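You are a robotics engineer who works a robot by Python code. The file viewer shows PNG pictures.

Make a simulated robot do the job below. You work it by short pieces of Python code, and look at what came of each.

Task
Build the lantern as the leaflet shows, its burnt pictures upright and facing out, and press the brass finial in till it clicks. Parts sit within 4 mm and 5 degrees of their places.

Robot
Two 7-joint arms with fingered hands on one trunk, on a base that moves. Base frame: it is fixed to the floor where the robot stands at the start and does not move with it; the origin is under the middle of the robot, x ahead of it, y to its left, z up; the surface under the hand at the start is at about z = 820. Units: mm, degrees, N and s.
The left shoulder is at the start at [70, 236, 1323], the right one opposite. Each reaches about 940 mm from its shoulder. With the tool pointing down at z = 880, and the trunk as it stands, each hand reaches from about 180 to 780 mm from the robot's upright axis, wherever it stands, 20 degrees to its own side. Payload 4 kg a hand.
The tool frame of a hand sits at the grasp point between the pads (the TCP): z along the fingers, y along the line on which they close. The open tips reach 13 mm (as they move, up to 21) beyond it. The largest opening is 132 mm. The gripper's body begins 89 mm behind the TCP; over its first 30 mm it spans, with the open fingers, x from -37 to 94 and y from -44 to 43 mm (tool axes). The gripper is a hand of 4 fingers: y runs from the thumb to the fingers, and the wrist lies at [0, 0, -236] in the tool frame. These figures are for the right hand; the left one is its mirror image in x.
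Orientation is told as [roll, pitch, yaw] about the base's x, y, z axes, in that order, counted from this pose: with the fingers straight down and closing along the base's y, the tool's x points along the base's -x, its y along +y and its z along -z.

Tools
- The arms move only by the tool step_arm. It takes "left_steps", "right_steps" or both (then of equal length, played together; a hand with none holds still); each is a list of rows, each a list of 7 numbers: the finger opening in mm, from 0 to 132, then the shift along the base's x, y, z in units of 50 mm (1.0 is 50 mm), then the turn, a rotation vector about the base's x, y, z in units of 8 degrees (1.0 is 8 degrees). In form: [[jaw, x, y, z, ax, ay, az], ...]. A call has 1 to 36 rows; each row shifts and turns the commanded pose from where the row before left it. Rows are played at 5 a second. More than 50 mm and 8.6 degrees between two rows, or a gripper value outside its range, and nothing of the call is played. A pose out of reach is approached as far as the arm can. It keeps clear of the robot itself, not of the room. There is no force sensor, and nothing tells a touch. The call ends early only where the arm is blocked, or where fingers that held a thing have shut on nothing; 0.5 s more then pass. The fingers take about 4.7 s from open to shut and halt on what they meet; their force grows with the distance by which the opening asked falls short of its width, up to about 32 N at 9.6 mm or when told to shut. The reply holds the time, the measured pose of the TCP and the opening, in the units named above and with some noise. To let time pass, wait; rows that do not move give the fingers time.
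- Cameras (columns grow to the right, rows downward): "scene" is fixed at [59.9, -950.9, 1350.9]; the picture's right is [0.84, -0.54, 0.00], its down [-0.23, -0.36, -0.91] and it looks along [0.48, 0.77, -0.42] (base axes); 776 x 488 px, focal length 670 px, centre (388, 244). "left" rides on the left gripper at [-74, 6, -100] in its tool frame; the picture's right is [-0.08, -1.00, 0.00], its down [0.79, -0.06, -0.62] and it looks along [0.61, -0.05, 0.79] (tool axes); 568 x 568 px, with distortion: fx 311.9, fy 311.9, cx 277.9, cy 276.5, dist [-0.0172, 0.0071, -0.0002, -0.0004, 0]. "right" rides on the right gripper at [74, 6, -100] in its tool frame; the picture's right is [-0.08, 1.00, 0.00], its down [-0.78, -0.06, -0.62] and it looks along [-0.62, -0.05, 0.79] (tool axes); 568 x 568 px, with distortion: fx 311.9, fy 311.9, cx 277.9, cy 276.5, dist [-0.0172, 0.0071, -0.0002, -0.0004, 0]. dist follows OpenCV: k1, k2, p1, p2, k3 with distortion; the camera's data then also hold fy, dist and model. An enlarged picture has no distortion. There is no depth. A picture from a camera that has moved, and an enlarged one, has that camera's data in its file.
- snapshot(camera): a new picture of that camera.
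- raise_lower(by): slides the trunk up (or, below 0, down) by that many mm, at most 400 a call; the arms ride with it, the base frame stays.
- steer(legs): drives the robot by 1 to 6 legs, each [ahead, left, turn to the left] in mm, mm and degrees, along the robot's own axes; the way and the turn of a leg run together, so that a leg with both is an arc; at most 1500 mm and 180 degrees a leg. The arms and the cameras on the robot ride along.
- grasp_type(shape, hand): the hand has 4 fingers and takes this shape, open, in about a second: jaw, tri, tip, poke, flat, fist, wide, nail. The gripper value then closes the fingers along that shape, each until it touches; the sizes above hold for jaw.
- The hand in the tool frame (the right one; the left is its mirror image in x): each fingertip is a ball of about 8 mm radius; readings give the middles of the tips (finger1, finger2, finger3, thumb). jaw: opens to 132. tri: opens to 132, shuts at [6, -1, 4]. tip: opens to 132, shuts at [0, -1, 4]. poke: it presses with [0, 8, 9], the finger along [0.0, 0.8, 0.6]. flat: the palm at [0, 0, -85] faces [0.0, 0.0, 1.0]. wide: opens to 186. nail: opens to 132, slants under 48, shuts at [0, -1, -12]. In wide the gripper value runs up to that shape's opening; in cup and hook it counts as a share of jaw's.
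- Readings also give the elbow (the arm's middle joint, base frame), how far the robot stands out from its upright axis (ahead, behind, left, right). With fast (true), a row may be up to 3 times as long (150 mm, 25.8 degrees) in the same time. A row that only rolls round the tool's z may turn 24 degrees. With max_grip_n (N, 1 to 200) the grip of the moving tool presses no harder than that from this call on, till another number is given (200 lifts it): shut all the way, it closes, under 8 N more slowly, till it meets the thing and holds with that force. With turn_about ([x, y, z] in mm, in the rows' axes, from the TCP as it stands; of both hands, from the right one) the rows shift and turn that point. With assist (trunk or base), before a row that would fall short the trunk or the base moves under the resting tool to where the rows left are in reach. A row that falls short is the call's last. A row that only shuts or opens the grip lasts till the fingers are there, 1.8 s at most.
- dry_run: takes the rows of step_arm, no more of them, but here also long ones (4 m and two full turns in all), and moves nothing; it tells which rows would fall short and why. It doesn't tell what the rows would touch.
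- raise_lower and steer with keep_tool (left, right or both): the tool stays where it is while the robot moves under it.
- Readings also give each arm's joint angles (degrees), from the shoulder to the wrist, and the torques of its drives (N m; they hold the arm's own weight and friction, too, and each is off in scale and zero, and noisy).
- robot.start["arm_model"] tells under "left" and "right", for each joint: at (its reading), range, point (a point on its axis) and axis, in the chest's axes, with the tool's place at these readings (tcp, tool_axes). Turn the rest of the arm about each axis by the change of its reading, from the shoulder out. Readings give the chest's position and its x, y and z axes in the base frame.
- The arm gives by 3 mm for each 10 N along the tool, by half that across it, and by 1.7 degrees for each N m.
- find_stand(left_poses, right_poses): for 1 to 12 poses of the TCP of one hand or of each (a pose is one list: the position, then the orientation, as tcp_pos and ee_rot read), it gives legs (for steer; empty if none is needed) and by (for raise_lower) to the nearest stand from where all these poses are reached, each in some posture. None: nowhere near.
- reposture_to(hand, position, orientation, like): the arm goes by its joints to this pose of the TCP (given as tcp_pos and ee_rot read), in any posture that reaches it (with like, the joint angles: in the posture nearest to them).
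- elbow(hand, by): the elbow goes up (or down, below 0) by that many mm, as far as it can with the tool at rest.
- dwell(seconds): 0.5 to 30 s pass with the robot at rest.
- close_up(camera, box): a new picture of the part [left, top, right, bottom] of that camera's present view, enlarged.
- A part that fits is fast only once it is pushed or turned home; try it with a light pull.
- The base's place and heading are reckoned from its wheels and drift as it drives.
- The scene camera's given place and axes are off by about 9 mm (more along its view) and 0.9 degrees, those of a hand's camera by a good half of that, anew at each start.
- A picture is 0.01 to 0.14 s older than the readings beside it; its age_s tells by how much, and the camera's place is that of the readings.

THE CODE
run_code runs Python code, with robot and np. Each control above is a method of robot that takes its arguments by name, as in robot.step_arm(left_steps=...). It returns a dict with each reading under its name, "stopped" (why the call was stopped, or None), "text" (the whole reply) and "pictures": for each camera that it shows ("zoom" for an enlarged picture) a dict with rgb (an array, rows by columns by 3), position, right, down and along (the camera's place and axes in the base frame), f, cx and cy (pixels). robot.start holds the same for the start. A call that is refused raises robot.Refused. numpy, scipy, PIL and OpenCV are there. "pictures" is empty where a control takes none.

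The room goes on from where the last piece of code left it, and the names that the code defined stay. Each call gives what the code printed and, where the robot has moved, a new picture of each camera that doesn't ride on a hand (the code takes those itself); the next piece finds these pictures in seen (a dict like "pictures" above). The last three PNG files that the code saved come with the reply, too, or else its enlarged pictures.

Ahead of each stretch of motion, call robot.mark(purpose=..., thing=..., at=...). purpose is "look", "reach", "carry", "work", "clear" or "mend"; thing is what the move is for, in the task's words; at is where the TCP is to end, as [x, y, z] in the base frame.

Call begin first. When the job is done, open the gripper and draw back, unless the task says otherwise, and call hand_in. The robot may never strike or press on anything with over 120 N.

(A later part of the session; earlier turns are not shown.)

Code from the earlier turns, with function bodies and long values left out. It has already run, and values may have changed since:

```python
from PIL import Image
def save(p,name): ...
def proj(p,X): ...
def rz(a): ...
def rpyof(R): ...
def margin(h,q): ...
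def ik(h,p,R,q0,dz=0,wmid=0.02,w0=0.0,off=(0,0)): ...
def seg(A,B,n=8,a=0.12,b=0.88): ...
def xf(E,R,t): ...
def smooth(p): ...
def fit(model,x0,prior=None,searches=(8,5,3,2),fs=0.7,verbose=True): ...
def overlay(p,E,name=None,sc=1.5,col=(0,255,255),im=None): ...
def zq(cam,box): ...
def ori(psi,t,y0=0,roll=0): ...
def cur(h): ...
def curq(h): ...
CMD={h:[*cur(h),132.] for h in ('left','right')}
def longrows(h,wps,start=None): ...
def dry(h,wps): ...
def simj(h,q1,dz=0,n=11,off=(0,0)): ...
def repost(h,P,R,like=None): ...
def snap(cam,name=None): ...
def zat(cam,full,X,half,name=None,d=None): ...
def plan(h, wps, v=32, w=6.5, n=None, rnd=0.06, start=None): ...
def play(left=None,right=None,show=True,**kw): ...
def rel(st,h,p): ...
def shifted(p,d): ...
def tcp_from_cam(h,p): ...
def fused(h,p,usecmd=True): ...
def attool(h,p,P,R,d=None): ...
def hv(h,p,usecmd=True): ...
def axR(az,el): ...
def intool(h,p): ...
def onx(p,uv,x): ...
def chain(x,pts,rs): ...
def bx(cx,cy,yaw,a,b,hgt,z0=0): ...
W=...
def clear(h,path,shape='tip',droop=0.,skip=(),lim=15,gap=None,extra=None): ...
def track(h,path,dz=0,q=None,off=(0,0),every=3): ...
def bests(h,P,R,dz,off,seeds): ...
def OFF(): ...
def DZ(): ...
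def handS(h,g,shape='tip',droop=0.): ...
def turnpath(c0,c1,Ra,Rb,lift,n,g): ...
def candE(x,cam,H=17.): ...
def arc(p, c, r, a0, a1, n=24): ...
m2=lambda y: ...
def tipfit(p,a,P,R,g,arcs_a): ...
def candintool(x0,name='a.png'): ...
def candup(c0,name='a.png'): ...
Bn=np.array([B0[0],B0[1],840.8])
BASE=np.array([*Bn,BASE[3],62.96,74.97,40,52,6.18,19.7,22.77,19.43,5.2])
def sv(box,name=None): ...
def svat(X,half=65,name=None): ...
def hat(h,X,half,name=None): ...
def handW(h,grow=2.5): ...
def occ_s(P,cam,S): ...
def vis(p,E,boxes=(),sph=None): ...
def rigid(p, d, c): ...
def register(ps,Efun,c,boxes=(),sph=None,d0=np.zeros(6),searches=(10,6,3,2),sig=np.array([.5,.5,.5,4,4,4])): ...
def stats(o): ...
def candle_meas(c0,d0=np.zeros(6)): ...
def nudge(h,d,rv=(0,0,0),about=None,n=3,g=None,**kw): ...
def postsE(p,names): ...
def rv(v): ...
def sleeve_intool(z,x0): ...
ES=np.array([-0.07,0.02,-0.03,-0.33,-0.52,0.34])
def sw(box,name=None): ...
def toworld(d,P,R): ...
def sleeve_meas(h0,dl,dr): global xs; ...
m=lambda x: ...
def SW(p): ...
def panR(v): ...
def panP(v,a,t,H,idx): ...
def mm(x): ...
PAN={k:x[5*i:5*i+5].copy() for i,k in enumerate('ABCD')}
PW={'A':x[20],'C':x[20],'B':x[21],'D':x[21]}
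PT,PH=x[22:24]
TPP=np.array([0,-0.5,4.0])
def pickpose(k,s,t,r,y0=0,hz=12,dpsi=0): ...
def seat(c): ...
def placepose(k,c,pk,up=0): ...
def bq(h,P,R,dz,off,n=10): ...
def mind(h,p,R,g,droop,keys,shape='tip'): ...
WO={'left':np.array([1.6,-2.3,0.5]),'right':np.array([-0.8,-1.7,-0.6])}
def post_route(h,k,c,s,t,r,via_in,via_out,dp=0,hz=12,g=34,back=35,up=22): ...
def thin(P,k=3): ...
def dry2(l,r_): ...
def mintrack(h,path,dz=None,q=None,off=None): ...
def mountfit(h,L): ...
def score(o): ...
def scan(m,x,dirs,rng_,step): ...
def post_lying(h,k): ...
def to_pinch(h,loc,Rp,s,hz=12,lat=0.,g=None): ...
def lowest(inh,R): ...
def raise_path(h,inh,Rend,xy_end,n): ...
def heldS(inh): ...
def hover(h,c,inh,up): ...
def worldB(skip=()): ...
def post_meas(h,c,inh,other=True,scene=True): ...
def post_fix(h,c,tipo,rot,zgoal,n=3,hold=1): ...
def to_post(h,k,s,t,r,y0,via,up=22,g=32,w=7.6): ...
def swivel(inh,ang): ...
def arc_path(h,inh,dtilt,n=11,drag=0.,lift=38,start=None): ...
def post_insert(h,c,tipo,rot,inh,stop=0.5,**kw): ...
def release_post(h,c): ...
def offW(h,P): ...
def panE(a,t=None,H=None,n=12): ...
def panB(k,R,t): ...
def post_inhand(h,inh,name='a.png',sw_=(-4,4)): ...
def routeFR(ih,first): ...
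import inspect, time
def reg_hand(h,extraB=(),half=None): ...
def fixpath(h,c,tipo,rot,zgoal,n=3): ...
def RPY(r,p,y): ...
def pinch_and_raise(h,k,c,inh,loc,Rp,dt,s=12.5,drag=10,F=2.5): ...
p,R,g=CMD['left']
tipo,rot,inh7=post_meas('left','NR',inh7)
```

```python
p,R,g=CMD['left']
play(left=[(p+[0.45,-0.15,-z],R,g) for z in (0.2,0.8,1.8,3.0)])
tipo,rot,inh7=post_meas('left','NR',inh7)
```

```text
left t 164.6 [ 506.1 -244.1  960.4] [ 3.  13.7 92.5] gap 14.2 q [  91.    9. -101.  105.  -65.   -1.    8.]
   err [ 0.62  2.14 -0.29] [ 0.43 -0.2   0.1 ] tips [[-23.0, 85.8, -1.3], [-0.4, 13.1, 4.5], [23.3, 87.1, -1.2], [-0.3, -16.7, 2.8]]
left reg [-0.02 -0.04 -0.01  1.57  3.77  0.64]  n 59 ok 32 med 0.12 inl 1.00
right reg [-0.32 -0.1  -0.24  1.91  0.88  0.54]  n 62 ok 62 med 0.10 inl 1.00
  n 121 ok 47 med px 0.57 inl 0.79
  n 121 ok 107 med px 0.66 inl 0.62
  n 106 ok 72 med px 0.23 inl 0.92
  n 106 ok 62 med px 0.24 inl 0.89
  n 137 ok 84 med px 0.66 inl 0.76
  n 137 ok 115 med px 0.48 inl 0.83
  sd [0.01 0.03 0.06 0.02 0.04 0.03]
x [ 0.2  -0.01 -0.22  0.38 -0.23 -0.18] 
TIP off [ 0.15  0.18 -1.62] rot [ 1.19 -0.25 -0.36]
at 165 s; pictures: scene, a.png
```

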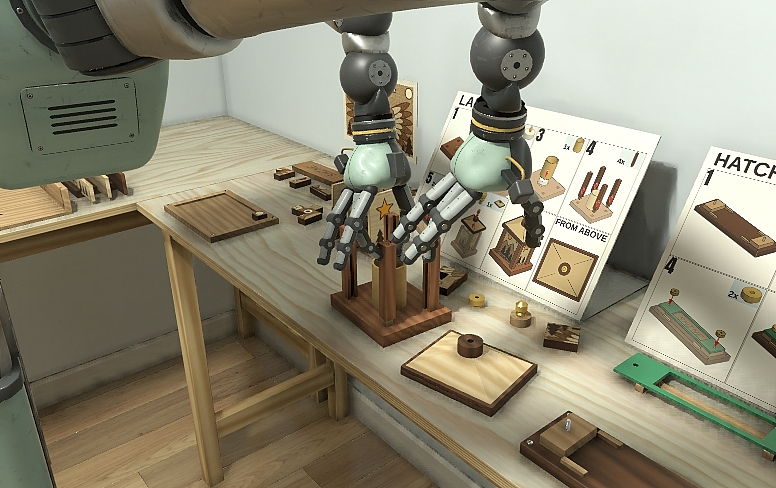

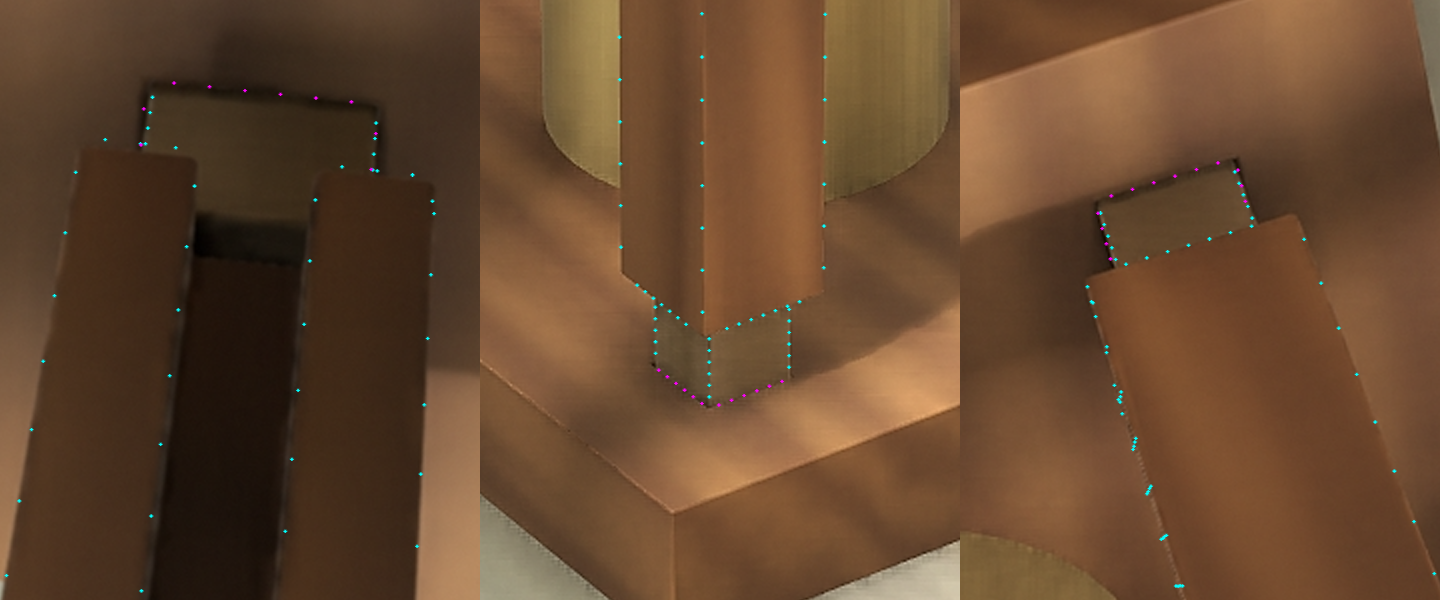

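```python
nudge('left',[-np.radians(rot[1])*115,np.radians(rot[0])*115,-14.3-tipo[2]-0.4],n=4)
tipo,rot,inh7=post_meas('left','NR',inh7)
```

```text
left t 165.8 [ 506.3 -242.4  948.4] [ 3.1 13.8 92.4] gap 14.6 q [  90.    9. -102.  105.  -64.   -2.    7.]
   err [0.32 1.46 0.8 ] [ 0.33 -0.11 -0.02] tips [[-23.0, 85.8, -1.3], [0.1, 15.1, 5.2], [23.3, 87.1, -1.2], [0.3, -17.0, 3.3]]
left reg [-0.   -0.03 -0.03  0.94  3.63  0.78]  n 55 ok 32 med 0.12 inl 1.00
right reg [-0.33 -0.11 -0.24  1.84  0.82  0.62]  n 63 ok 63 med 0.13 inl 1.00
  n 106 ok 34 med px 0.75 inl 0.71
  n 106 ok 99 med px 0.50 inl 0.72
  n 82 ok 43 med px 0.42 inl 0.93
  n 82 ok 70 med px 0.51 inl 0.87
  n 114 ok 65 med px 0.33 inl 0.85
  n 114 ok 113 med px 0.39 inl 0.82
  sd [0.01 0.05 0.07 0.02 0.04 0.03]
x [ 0.54  0.78  0.59  1.5   0.05 -0.29] 
TIP off [  0.21   0.39 -14.1 ] rot [0.33 0.3  0.17]
at 166 s; pictures: scene, a.png
```

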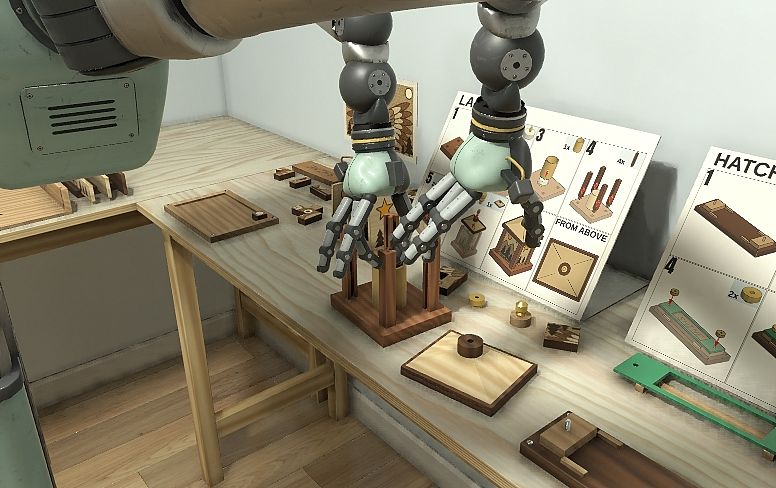

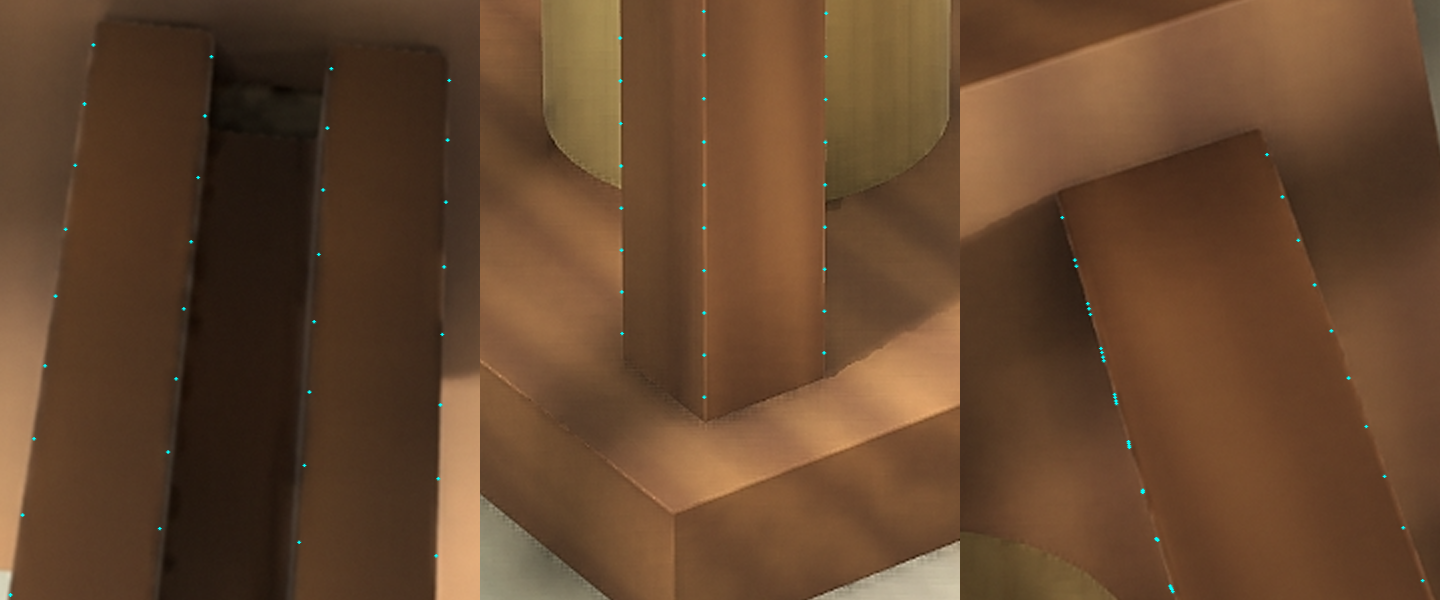

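```python
Rs_,ts_=seat('NR'); W['postNR']=(Rs_,ts_,(-9,-9,0),(9,9,120))
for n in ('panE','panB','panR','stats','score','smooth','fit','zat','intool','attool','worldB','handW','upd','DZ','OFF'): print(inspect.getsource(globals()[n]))
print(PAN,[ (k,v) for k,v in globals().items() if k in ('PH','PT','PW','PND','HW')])
SIDE={'right':(0,-52,0),'left':(0,52,180),'far':(40,0,90),'near':(-40,0,-90)}
def pseat(s): a,b,c=SIDE[s]; return rz(BASE[3]+c),BASE[:3]+rz(BASE[3])@[a,b,0]
poses=[('Dpick',[639.5,90,939],7),('Dup',[639.5,90,1080],7),('farH',[584.7,-188,1075],92),('farS',[584.7,-188,950],92),('Apick',[652,-4,939],187),('Aup',[652,-4,1080],187),('rightH',[546.7,-242,1075],182),('rightS',[546.7,-242,950],182),('nearH',[504.7,-191,1075],92),('Cup',[643,60,1080],187),('leftH',[542.6,-138,1075],2),('leftS',[542.6,-138,950],2)]
for dz in (0,80,150):
    print('dz',dz); q=curq('left')
    for n,P,y in poses:
        q0=curq('left').copy(); q0[6]=y-85
        q,e=ik('left',np.array(P,float),RPY(0,0,y),q0,DZ()+dz,off=OFF()); print('  ',n,np.round(q),round(e,1),round(margin('left',q)))
```

```text
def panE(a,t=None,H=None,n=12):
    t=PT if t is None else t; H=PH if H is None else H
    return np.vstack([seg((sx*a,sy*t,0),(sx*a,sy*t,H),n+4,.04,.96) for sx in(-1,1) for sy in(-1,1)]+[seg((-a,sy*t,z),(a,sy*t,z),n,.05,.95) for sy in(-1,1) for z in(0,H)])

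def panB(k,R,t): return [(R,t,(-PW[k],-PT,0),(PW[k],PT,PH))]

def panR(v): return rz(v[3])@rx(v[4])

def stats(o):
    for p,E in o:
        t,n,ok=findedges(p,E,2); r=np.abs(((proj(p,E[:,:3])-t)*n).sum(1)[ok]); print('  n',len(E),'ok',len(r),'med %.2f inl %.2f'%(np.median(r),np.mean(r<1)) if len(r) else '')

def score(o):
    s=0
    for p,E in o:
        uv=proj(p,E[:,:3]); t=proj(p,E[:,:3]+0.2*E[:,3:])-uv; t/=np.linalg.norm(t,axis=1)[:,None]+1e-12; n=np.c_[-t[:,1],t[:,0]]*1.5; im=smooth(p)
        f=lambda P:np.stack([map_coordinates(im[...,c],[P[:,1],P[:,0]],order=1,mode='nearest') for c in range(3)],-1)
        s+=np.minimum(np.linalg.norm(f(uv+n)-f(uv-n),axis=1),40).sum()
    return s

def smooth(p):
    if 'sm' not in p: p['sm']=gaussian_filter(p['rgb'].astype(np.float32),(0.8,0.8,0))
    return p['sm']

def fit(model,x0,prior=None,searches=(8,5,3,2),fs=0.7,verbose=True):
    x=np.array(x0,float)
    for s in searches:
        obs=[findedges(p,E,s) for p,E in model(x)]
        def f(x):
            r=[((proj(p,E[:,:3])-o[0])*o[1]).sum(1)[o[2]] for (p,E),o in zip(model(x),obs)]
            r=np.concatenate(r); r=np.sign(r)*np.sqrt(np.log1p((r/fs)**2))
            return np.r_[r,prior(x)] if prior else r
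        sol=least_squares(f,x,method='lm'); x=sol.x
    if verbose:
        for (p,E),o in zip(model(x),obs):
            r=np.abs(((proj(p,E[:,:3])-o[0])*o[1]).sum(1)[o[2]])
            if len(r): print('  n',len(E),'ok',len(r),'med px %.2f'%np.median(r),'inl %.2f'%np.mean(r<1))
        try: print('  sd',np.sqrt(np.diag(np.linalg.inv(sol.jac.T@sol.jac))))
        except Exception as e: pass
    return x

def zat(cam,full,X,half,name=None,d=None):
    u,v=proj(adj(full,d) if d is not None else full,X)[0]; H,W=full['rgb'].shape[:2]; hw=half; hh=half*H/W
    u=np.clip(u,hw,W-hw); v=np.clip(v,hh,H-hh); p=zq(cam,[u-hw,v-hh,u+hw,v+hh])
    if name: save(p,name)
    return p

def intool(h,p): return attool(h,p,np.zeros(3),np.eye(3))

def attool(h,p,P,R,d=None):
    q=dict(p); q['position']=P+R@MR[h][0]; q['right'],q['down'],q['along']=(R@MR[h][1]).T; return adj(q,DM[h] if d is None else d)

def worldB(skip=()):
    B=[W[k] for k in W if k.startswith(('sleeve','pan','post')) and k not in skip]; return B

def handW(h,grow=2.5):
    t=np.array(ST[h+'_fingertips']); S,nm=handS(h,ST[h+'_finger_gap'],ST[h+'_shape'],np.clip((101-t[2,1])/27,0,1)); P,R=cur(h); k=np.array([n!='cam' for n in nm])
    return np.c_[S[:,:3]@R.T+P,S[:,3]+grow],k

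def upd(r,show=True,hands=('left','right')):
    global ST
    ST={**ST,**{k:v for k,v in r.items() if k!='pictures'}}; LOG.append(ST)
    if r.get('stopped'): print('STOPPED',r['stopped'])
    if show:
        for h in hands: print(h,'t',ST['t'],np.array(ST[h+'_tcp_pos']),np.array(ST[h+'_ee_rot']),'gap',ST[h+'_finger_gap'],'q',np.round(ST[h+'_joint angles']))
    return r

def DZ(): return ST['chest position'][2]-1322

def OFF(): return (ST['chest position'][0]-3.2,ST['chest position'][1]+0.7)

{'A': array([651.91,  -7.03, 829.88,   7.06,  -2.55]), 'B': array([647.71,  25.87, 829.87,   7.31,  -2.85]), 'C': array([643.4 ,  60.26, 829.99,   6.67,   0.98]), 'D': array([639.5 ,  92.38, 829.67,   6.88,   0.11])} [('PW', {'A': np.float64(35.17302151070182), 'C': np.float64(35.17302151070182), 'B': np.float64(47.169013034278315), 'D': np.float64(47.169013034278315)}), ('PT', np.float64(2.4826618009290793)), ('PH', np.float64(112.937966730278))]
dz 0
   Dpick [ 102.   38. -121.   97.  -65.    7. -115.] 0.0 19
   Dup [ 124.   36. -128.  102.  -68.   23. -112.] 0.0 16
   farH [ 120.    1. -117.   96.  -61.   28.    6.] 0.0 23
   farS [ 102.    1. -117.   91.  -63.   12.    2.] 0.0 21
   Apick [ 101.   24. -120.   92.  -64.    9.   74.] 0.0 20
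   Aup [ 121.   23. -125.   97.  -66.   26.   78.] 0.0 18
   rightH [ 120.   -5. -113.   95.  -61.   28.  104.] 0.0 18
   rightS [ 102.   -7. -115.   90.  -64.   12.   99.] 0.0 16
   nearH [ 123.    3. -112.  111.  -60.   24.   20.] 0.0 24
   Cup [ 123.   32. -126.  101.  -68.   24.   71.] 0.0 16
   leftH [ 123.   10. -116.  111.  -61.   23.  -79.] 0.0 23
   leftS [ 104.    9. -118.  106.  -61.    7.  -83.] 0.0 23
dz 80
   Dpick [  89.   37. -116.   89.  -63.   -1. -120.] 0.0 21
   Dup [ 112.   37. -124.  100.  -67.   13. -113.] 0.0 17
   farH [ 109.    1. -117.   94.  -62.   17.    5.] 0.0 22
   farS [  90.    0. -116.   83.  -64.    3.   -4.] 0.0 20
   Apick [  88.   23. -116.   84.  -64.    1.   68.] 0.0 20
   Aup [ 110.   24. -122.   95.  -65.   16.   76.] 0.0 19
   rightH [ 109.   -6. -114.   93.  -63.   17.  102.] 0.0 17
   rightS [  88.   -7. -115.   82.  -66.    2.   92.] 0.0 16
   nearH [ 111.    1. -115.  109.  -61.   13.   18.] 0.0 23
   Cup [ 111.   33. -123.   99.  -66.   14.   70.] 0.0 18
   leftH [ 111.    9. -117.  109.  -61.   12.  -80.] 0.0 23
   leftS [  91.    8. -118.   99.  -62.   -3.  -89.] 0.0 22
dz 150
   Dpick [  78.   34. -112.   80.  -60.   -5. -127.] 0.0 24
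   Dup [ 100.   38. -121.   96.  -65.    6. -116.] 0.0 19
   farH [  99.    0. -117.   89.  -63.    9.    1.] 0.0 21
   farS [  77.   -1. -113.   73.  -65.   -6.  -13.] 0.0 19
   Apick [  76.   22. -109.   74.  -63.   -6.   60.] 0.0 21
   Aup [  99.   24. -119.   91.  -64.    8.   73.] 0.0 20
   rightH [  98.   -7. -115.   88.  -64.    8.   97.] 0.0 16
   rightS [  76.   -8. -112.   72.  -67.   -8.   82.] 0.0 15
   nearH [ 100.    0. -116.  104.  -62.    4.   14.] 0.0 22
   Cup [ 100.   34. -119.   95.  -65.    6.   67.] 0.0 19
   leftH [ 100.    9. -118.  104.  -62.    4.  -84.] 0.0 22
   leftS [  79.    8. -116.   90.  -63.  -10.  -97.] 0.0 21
at 166 s; pictures: none, as the robot has not moved
```

```python
def panE2(k,n=14):
    a=PW[k]; return np.vstack([panE(a,n=n)]+[seg((sx*a,-PT,z),(sx*a,PT,z),4,.25,.75) for sx in(-1,1) for z in(0,PH)])
def setpan(k): W['pan'+k]=(panR(PAN[k]),PAN[k][:3].copy(),(-PW[k],-PT,0),(PW[k],PT,PH))
def rack_scene(keys,name='a.png'):
    p=rigid(svat(np.array([645,43,890.]),62),ES,Bn); smooth(p); im=None
    for k in keys:
        setpan(k); E0=panE2(k); v=PAN[k].copy(); B=[(R,t,np.array(a)-1,np.array(b)+1) for R,t,a,b in worldB(skip=('pan'+k,))+[W['rackb']]]
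        ok=vis(p,xf(E0,panR(v),v[:3]),B+panB(k,panR(v),v[:3])); m=lambda x:[(p,xf(E0[ok],panR(x),x[:3]))]
        x=scan(m,v,[np.eye(5)[4]],2.5,0.1); x1=x.copy(); x=fit(m,x,lambda x:(x-x1)/[1,.5,.2,.5,1],searches=(4,3,2),verbose=False); print(k,x,end=''); stats(m(x)); PAN[k]=x; setpan(k)
        im=overlay(*m(x)[0],sc=1.6,im=im)
    Image.fromarray(im).save(name)
PAN['D'][4]=1.3
rack_scene('ABCD')
def panpick(k,flip,depth=8.5,off=0.):
    v=PAN[k]; c=v[:3]+panR(v)@[0,0,PH-depth]; R=RPY(0,0,v[3]+180*flip); return c-R@(TPP+[0,-off,0]),R
pk=panpick('D',0,off=2.5); p,R,g=CMD['left']
pth=plan('left',[(p+[0,0,42],R,30),([560,-90,1010],RPY(0,4,55),16),(pk[0]+WO['left']+[-10,-20,55],pk[1],16),(pk[0]+WO['left']+[0,0,26],pk[1],16)],w=7.6)
clear('left',offW('left',pth+[(pk[0]+WO['left'],pk[1],14)]),lim=20); mintrack('left',pth); r=dry('left',pth)
```

```text
A [651.51  -6.98 829.88   7.06  -2.97]  n 7 ok 7 med 0.23 inl 1.00
B [647.71  25.87 829.87   7.31  -5.35]  n 0 ok 0 
C [643.4   60.26 829.99   6.67  -1.52]  n 0 ok 0 
D [638.7   93.14 829.94   6.48   3.37]  n 26 ok 26 med 0.52 inl 0.88
clearance: [(('panC', 'th'), (-6.5, 16)), (('panD', 'th'), (2.0, 16)), (('postNR', 'f2'), (5.2, 0)), (('postNR', 'th'), (7.8, 0)), (('panD', 'f2'), (7.9, 16)), (('panB', 'th'), (16.6, 16))]
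   margins [23, 25, 25, 26, 25, 24, 23, 23, 22, 22, 21, 20, 19, 19, 19, 19] [ 106.   37. -123.   99.  -65.    9. -113.]
every row is in reach
at 166 s; pictures: scene, a.png
```

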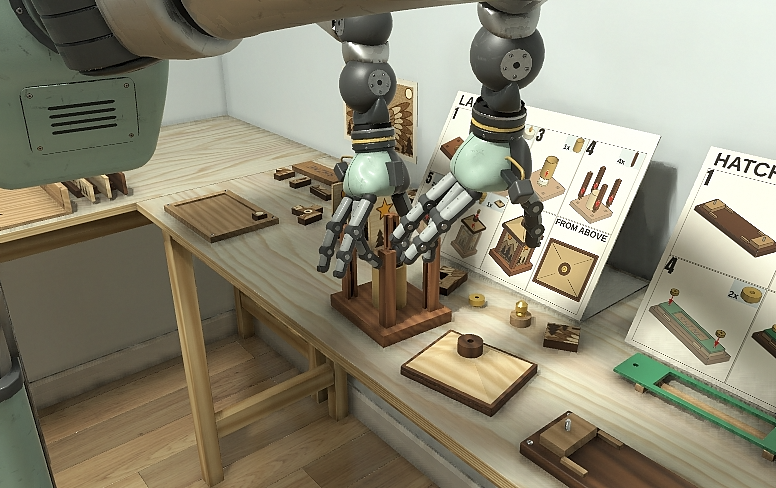

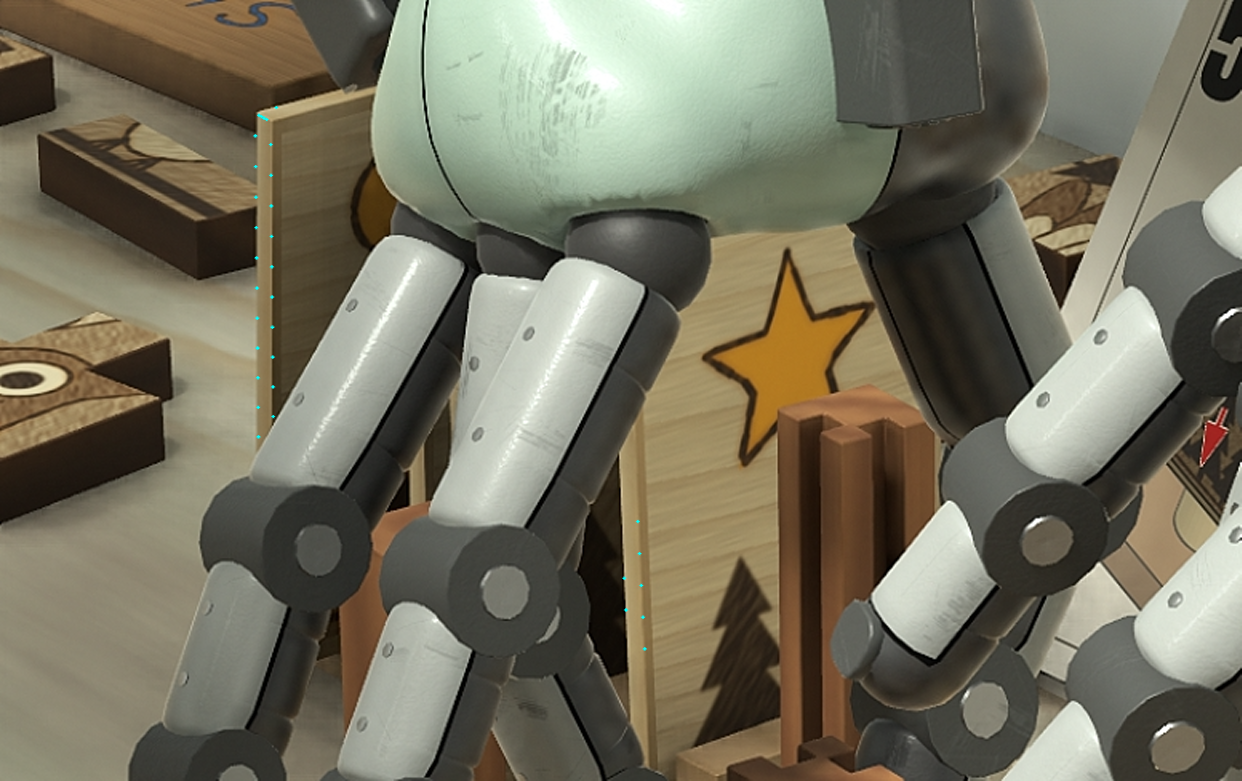

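```python
PAN['A']=np.array([651.91,-7.03,829.88,7.06,-2.55]); PAN['B']=np.array([647.71,25.87,829.87,7.31,-2.85]); PAN['C']=np.array([643.4,60.26,829.99,6.67,0.98]); PAN['D']=np.array([639.5,92.6,829.8,6.88,2.6])
for k in PAN: setpan(k)
pk=panpick('D',0,off=3.5); 
release_post('left','NR'); p,R,g=CMD['left']
pth=plan('left',[(p+[0,0,46],R,30),([560,-90,1012],RPY(0,4,55),15),(pk[0]+WO['left']+[-10,-20,55],pk[1],15),(pk[0]+WO['left']+[0,0,26],pk[1],15)],w=7.6)
clear('left',offW('left',pth),lim=20)
robot.mark(purpose='reach',thing='mountain panel',at=[float(v) for v in pk[0]+WO['left']])
play(left=pth+[pth[-1]])
rack_scene('ABCD'); z=zq('left',[0,0,568,568]); save(z,'b.png')
```

```text
clearance: [(('postNR', 'f2'), (5.3, 0)), (('postNR', 'th'), (7.7, 0)), (('panD', 'th'), (11.6, 16)), (('panC', 'th'), (13.6, 16)), (('panD', 'f2'), (16.4, 16))]
left t 171.9 [639.2  88.7 963.1] [-0.2  0.2  7. ] gap 16.4 q [ 108.   37. -126.  100.  -63.   10. -112.]
   err [ 1.61  0.63 -0.23] [-0.22  0.17  0.12] tips [[-22.8, 100.9, -10.6], [0.7, 15.1, 4.2], [23.4, 103.1, -11.4], [-0.2, -16.9, 3.4]]
A [651.42  -6.2  830.2    7.03  -1.91]  n 87 ok 80 med 0.20 inl 1.00
B [647.23  26.55 830.16   6.92  -2.45]  n 57 ok 56 med 0.28 inl 0.96
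C [642.87  60.75 830.18   6.83   1.57]  n 59 ok 59 med 0.17 inl 0.98
D [639.03  92.36 829.79   6.9    2.56]  n 74 ok 66 med 0.44 inl 0.80
at 172 s; pictures: scene, a.png, b.png
```

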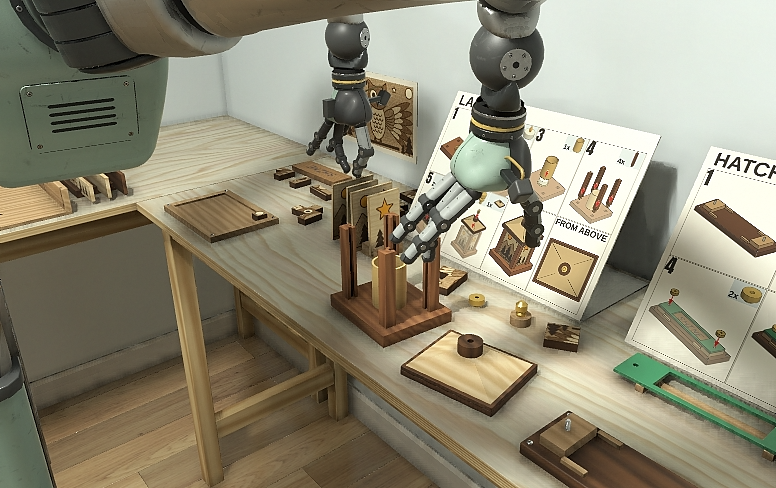

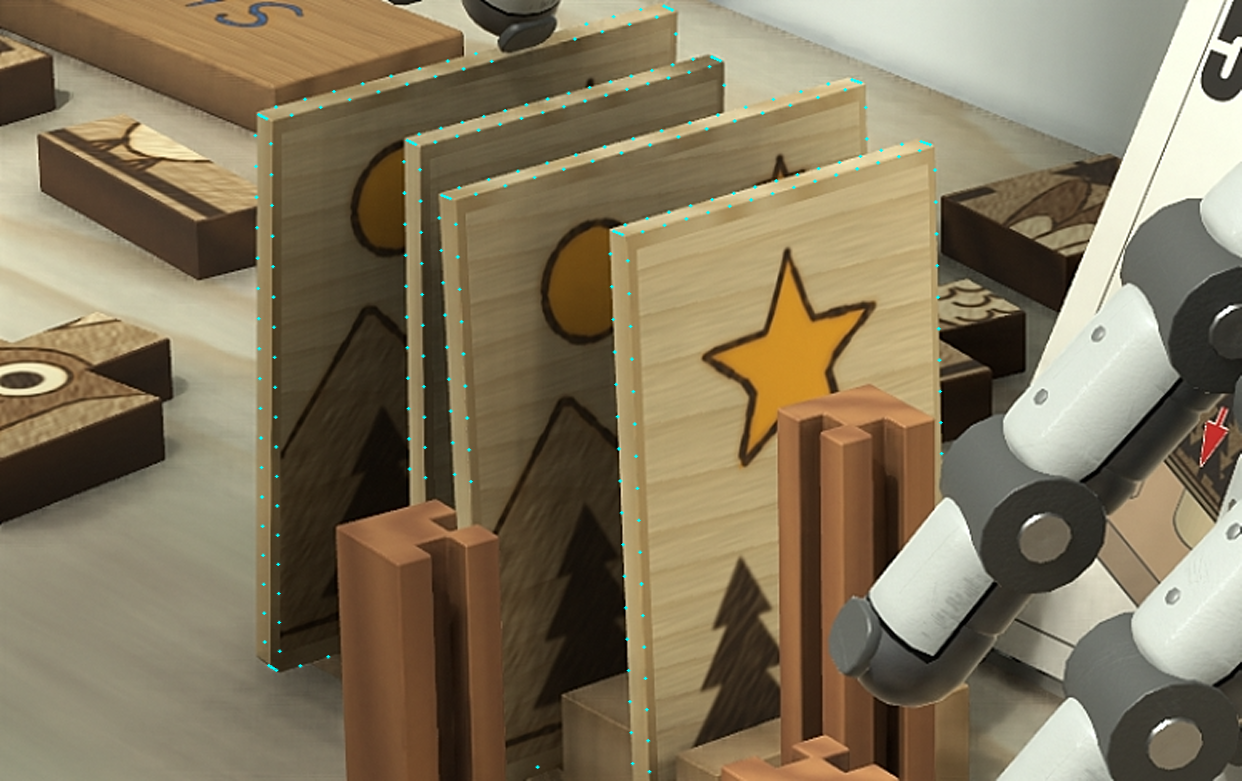

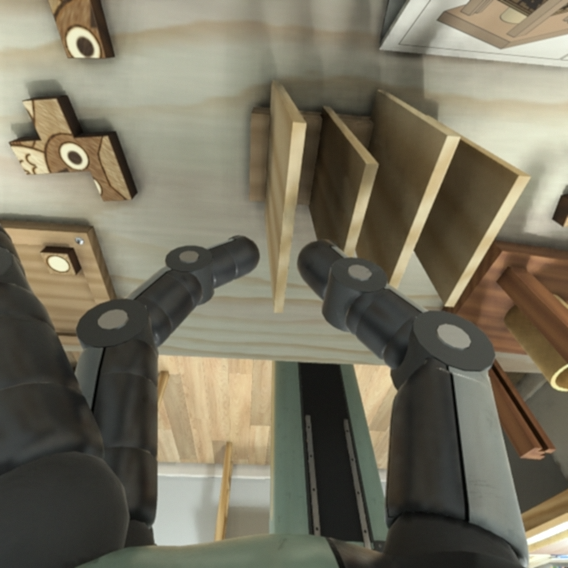

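```python
def grow(B,m): return [(R,t,np.array(a)-m,np.array(b)+m) for R,t,a,b in B]
def rack_meas(h,keys,k0,d0=None):
    z=zq(h,[0,0,568,568]); P,R=fused(h,z); d0=-WO[h] if d0 is None else d0
    full=attool(h,z,P+d0,R); uv=np.vstack([proj(full,xf(panE2(k),panR(PAN[k]),PAN[k][:3])[:,:3]) for k in keys]); lo=np.clip(uv.min(0)-10,0,568); hi=np.clip(uv.max(0)+10,0,568); s=min(568,max(hi-lo)); c=np.clip((lo+hi)/2,s/2,568-s/2)
    ph=attool(h,zq(h,[c[0]-s/2,c[1]-s/2,c[0]+s/2,c[1]+s/2]),P,R); ps=rigid(svat(np.array([645,43,890.]),62),ES,Bn); smooth(ph); smooth(ps)
    sh=lambda d:{**ph,'position':ph['position']+d}
    x0=np.r_[d0,np.concatenate([PAN[k] for k in keys])]; E0={k:panE2(k) for k in keys}; ok={}
    for k in keys:
        v=PAN[k]; B=grow(worldB(skip=('pan'+k,))+[W['rackb']],1)+panB(k,panR(v),v[:3]); ok[k]=[vis(p,xf(E0[k],panR(v),v[:3]),B) for p in (sh(d0),ps)]
    def m(x):
        return [(p,np.vstack([xf(E0[k][ok[k][j]],panR(x[3+5*i:8+5*i]),x[3+5*i:6+5*i]) for i,k in enumerate(keys)])) for j,p in enumerate((sh(x[:3]),ps))]
    I=np.eye(len(x0)); x=scan(lambda x:m(x)[:1],x0,[I[1],I[0],I[1]],3.5,0.2); sg=np.r_[3,3,2,np.tile([.7,.5,.25,.4,.7],len(keys))]
    x=fit(m,x,lambda x:(x-x0)/sg,searches=(5,3,2),verbose=False); stats(m(x))
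    for i,k in enumerate(keys): PAN[k]=x[3+5*i:8+5*i].copy(); setpan(k); print(k,PAN[k])
    v=PAN[k0]; Rv=rz(v[3]); top=v[:3]+panR(v)@[0,0,PH]; loc=Rv.T@(P+x[:3]+R@TPP-top); print('d',x[:3],'pinch rel. top',loc,'cmd->world',P+x[:3]-CMD[h][0])
    overlay(*m(x)[0],name='b.png',sc=1.6); return P+x[:3]-CMD[h][0],loc
dW,loc=rack_meas('left','ABCD','D')
```

```text
n 289 ok 267 med 0.19 inl 0.91
  n 276 ok 256 med 0.21 inl 0.93
A [651.17  -6.51 830.38   7.1   -1.87]
B [646.92  27.45 830.37   7.1   -1.72]
C [642.66  61.01 830.34   7.05   1.87]
D [638.53  92.61 830.16   7.01   3.1 ]
d [0.64 2.15 1.17] pinch rel. top [ 0.18  3.25 17.2 ] cmd->world [1.42 2.23 0.8 ]
at 172 s; pictures: b.png
```

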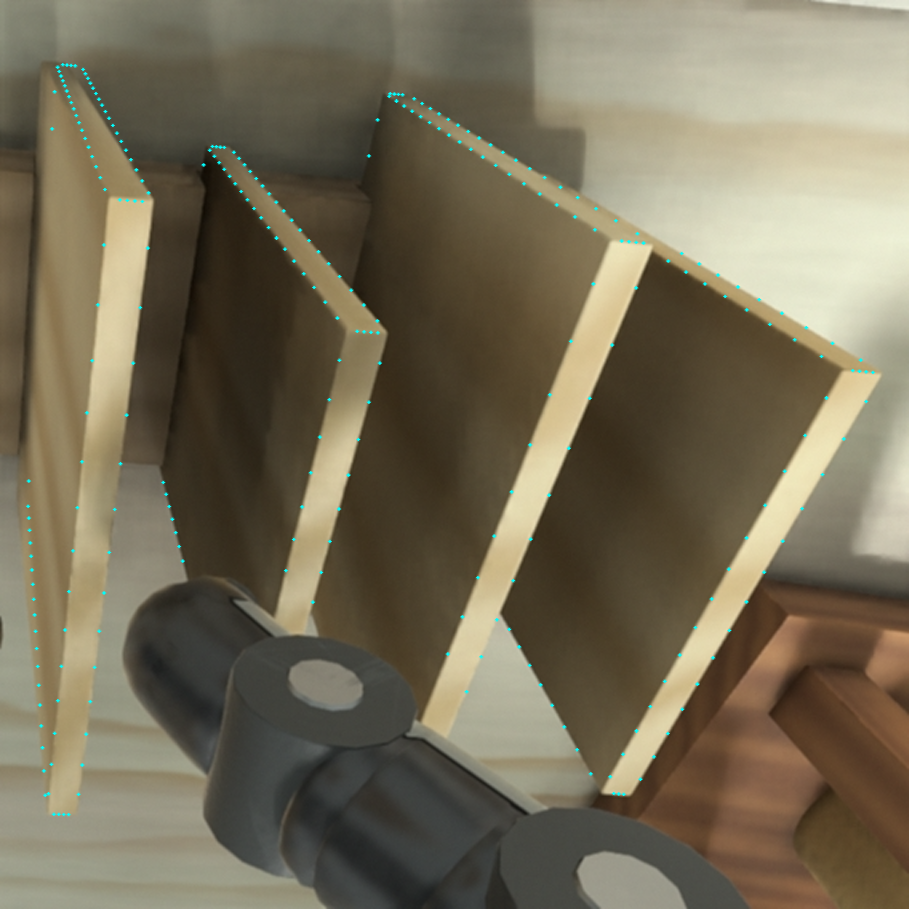

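```python
v=PAN['D']; top=v[:3]+panR(v)@[0,0,PH]; v[4]=4.7; v[:3]=top-panR(v)@[0,0,PH]; setpan('D')
dW,loc=rack_meas('left','ABCD','D')
def to_panel(h,k,loc,lat,depth,push=0.,g=None):
    p,R,G=CMD[h]; G=G if g is None else g; Rv=rz(PAN[k][3]); at=lambda y,z:(p+Rv@(np.array([0,y,z])-loc),R,G)
    return [at(lat,loc[2]*0.75),at(lat,loc[2]*0.3),at(lat,-1.5),at(lat+push*0.6,-(1.5+depth)/2),at(lat+push,-depth)]
pth=to_panel('left','D',loc,3.8,8,3.5)
for a in pth: clear('left',[(a[0]+dW,a[1],a[2])],gap=15,lim=8)
```

```text
n 287 ok 283 med 0.19 inl 0.95
  n 276 ok 265 med 0.18 inl 0.98
A [651.17  -6.51 830.37   7.12  -1.88]
B [646.91  27.53 830.38   7.08  -1.67]
C [642.67  60.93 830.36   7.02   1.85]
D [638.41  95.33 830.44   7.09   4.57]
d [0.59 2.03 0.99] pinch rel. top [-0.1   3.3  16.93] cmd->world [1.37 2.11 0.62]
clearance: [(('panD', 'th'), (7.7, 0))]
clearance: [(('panD', 'th'), (2.6, 0)), (('panC', 'th'), (5.9, 0))]
clearance: [(('panD', 'th'), (1.3, 0)), (('panC', 'th'), (2.5, 0))]
clearance: [(('panD', 'th'), (-0.6, 0)), (('panC', 'th'), (2.5, 0))]
clearance: [(('panD', 'th'), (-1.7, 0)), (('panC', 'th'), (1.9, 0))]
at 172 s; pictures: b.png
```

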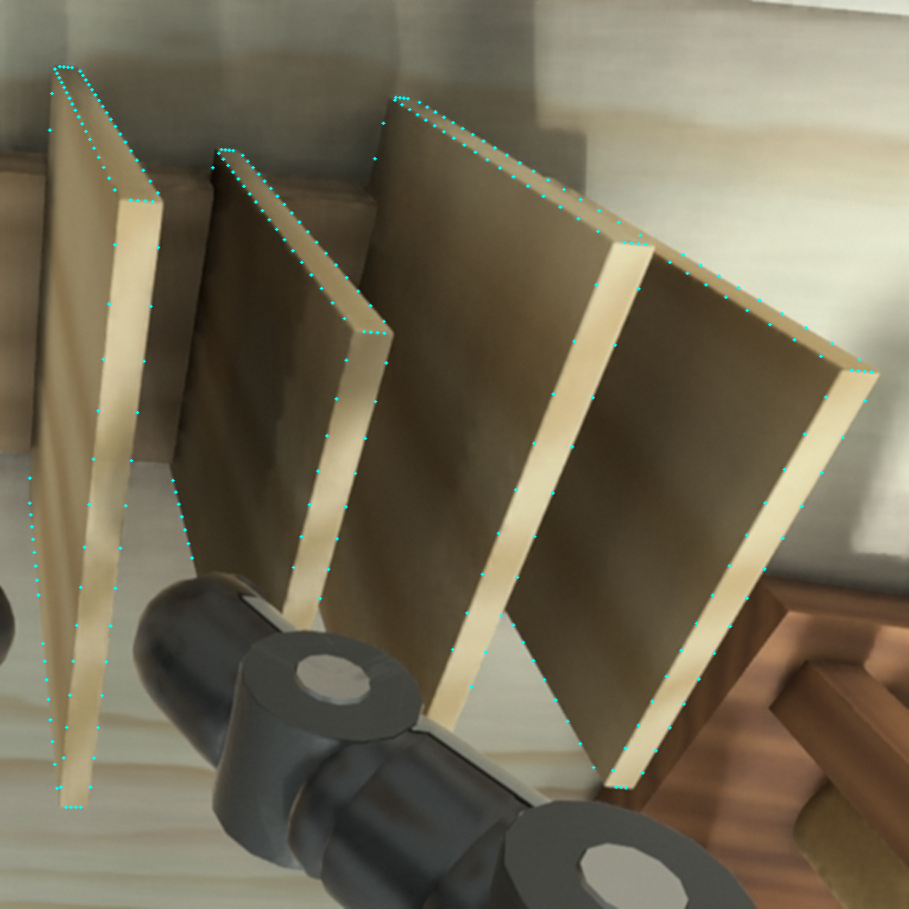

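```python
pth=to_panel('left','D',loc,3.6,8.5,4.4)
play(left=pth+[(pth[-1][0],pth[-1][1],0)],max_grip_n=5)
z=zq('left',[130,30,430,330]); save(z,'b.png'); _=svat(np.array([640,80,930.]),50,'a.png')
```

```text
left t 174.8 [638.1  92.7 938.6] [-0.1  0.2  7. ] gap 3.1 q [ 106.   37. -127.   98.  -61.    8. -114.]
   err [ 0.99 -0.05  0.7 ] [-0.12  0.19  0.12] tips [[-23.1, 95.4, -4.9], [0.5, 7.7, 5.1], [23.3, 95.3, -6.4], [0.1, -11.9, 3.6]]
at 175 s; pictures: scene, b.png, a.png
```

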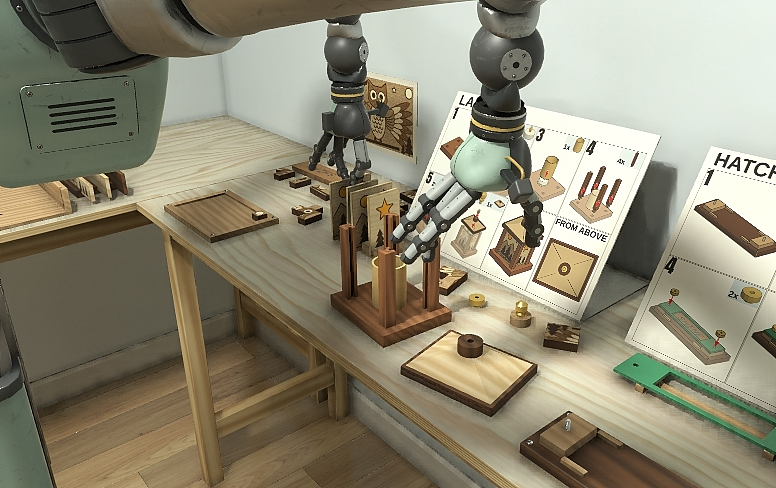

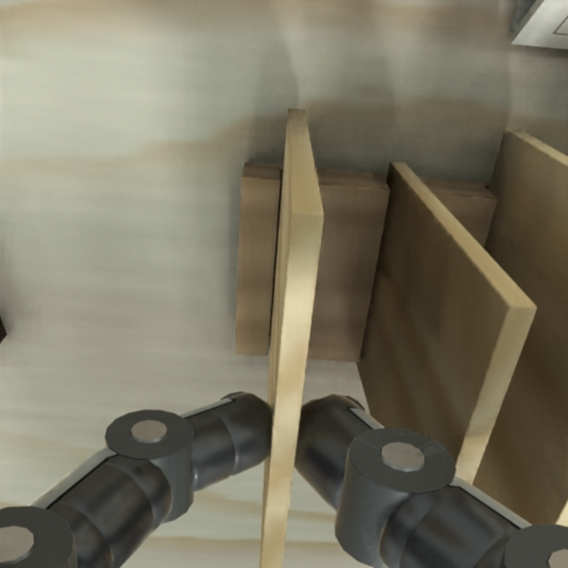

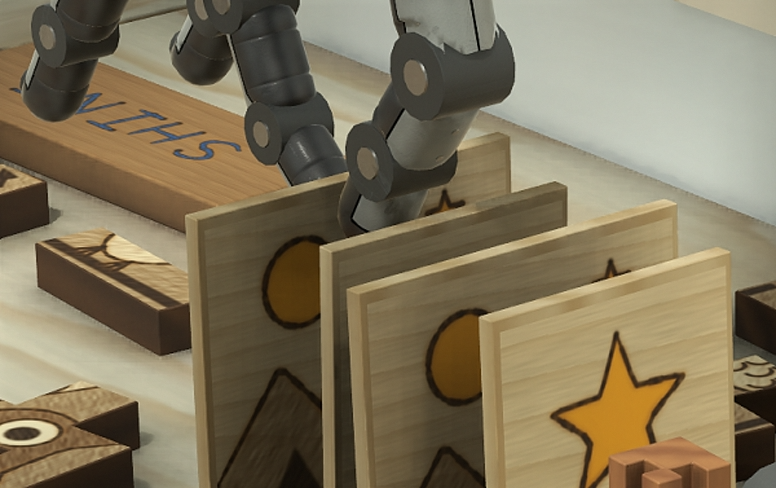

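```python
def panS(k,inh): return np.array([[*(inh[1]+inh[0]@[x,0,z]),2.6] for x in np.linspace(-PW[k]+2.5,PW[k]-2.5,13) for z in (2.6,20,40,60,80,100,110)])
def pan_inhand(h,k,inh,name='b.png',rng=5):
    zs_=[intool(h,zq(h,b)) for b in ([200,40,360,200],[170,150,390,370])]; full=intool(h,zq(h,[0,0,568,568]))
    for p in zs_+[full]: smooth(p)
    E0=panE2(k,20); R0_,t0=inh; P,Rh=cur(h); c=np.array([0,0,4.])
    def pose(x): Q=R0_@rv(x[:3])@R0_.T; return Q@R0_,c+Q@(t0-c+R0_@x[3:6])
    def mk(x,ps):
        Rr,tr=pose(x); ok=vis(attool(h,full,P,Rh),xf(E0,Rh@Rr,P+Rh@tr),panB(k,Rh@Rr,P+Rh@tr))
        return lambda x:[(p,xf(E0[ok],*pose(x))) for p in ps]
    m=mk(np.zeros(6),[full]); b=(-1,None)
    for a in np.arange(-rng,rng+.1,0.5):
        for y in np.arange(-3,3.1,1):
            for l in (-1.5,-.75,0,.75,1.5):
                x=np.array([a,0,y,0,l,0.]); s=score(m(x))
                if s>b[0]: b=(s,x)
    x=b[1]; x1=x.copy(); pr=lambda x:(x-x1)/[2,1,2,1,1,1]
    x=fit(mk(x,[full]),x,pr,searches=(3,2),verbose=False); m=mk(x,zs_); x=fit(m,x,pr,searches=(6,4,3,2)); print('in-hand change',x)
    Image.fromarray(np.hstack([overlay(*a,sc=1.2) for a in m(x)[:2]])).save(name); return pose(x)
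def pan_guess(h,k,depth):
    R=CMD[h][1]; Rp=rz(PAN[k][3]); Ri=R.T@Rp; return Ri,np.array([0,-1.,4])-Ri@[0,0,PH-depth]
def phover(h,s,inh,up):
    Rs,ts=pseat(s); R=Rs@inh[0].T; return ts+[0,0,120+up]+WO[h]-R@inh[1],R
def pan_carry(h,k,s,inh,mid,up=10):
    p,R,g=CMD[h]; H=phover(h,s,inh,up); y0=rpyof(R)[2]%360 if rpyof(R)[2]<-90 else rpyof(R)[2]; y1=rpyof(H[1])[2]; y1=y1%360 if y1<-90 else y1
    lift=[(p+[0,0,z],R,g) for z in (3,9,18,30)]
    return lift+plan(h,[(p+[0,0,140],R,g),(np.r_[(p[:2]+H[0][:2])/2+mid,H[0][2]+16],RPY(0,0,(y0+y1)/2),g),(H[0]+[0,0,8],H[1],g),(H[0],H[1],g)],start=lift[-1],w=7.4),H
inh=pan_inhand('left','D',pan_guess('left','D',8.5))
pth,H=pan_carry('left','D','far',inh,[0,0]); print(H[0],rpyof(H[1]),len(pth))
clear('left',offW('left',pth[4:]),gap=3,droop=.5,skip=('panD',),extra=panS('D',inh),lim=25); mintrack('left',pth); r=dry('left',pth)
```

```text
n 132 ok 73 med px 0.27 inl 0.81
  n 132 ok 68 med px 0.28 inl 0.96
  sd [0.02 0.03 0.02 0.04 0.02 0.1 ]
in-hand change [-0.14 -0.26 -0.03 -0.24  0.54 -0.53]
[ 582.18 -191.91 1078.97] [ 0.14  0.26 92.08] 22
clearance: [(('postFL', 'held'), (10.0, 17)), (('postFR', 'held'), (10.0, 17)), (('rackb', 'held'), (24.7, 0))]
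   margins [20, 19, 18, 18, 17, 17, 16, 15, 15, 16, 16, 17, 18, 19, 19, 20, 21, 21, 21, 22, 22, 22] [ 120.    1. -116.   96.  -62.   28.    7.]
every row is in reach
at 175 s; pictures: scene, b.png
```

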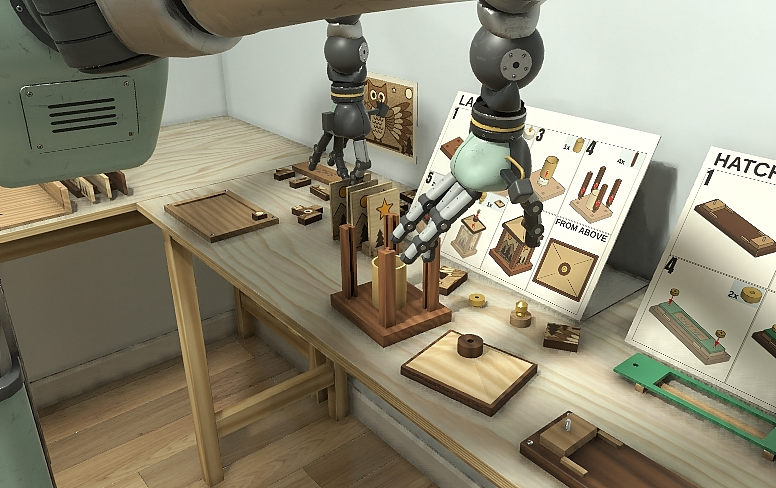

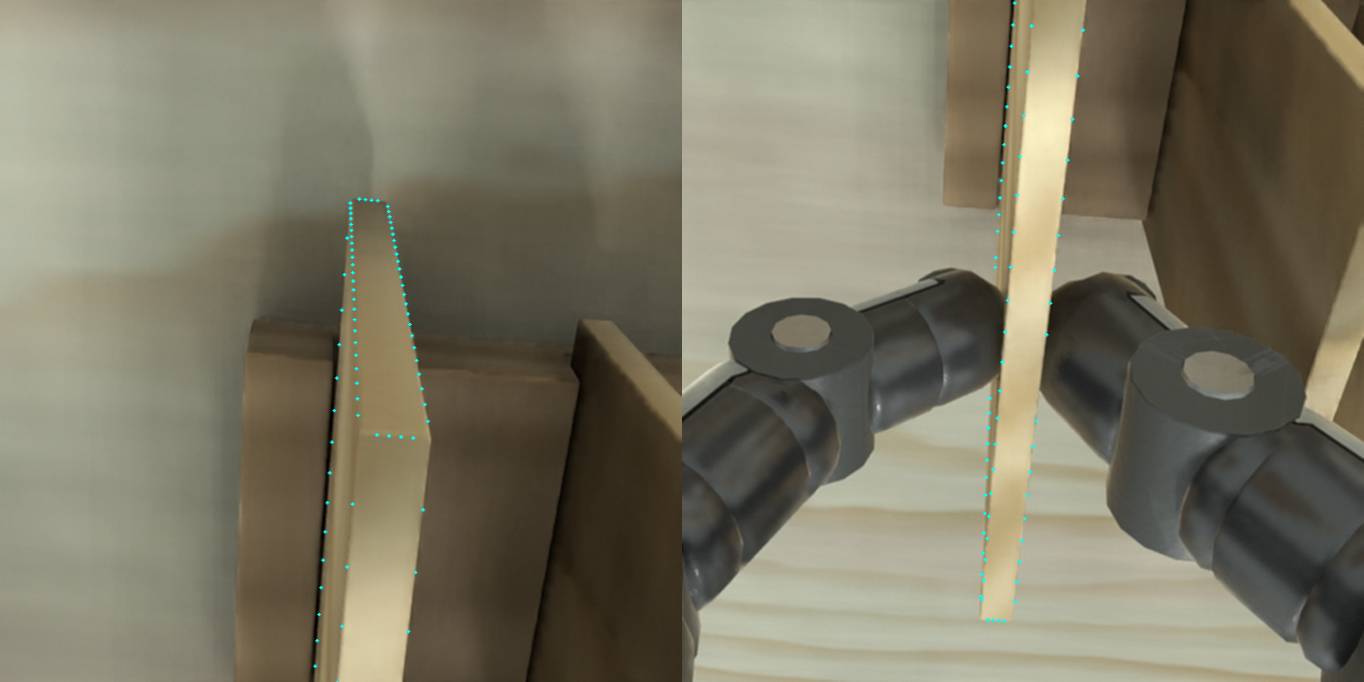

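```python
del W['panD']
robot.mark(purpose='carry',thing='mountain panel into the far grooves',at=[float(v) for v in H[0]-[0,0,130]])
play(left=pth+[pth[-1]])
inh1=pan_inhand('left','D',inh)
_=svat(np.array([585,-188,1000.]),65,'a.png'); save(zq('right',[0,0,568,568]),'c.png')
```

```text
left t 180.5 [ 584.4 -189.6 1079.9] [ 0.3  0.3 91.9] gap 3.0 q [ 115.    4. -109.   96.  -70.   23.    4.]
   err [2.22 2.31 0.93] [-0.05  0.16 -0.18] tips [[-23.3, 81.5, 2.3], [0.5, 7.7, 5.1], [23.0, 81.8, 1.3], [0.4, -9.4, 2.8]]
  n 133 ok 77 med px 0.17 inl 0.97
  n 133 ok 69 med px 0.27 inl 0.90
  sd [0.01 0.03 0.02 0.04 0.02 0.1 ]
in-hand change [-1.84  0.01 -0.05  0.32  0.04  0.16]
at 180 s; pictures: scene, b.png, a.png, c.png
```

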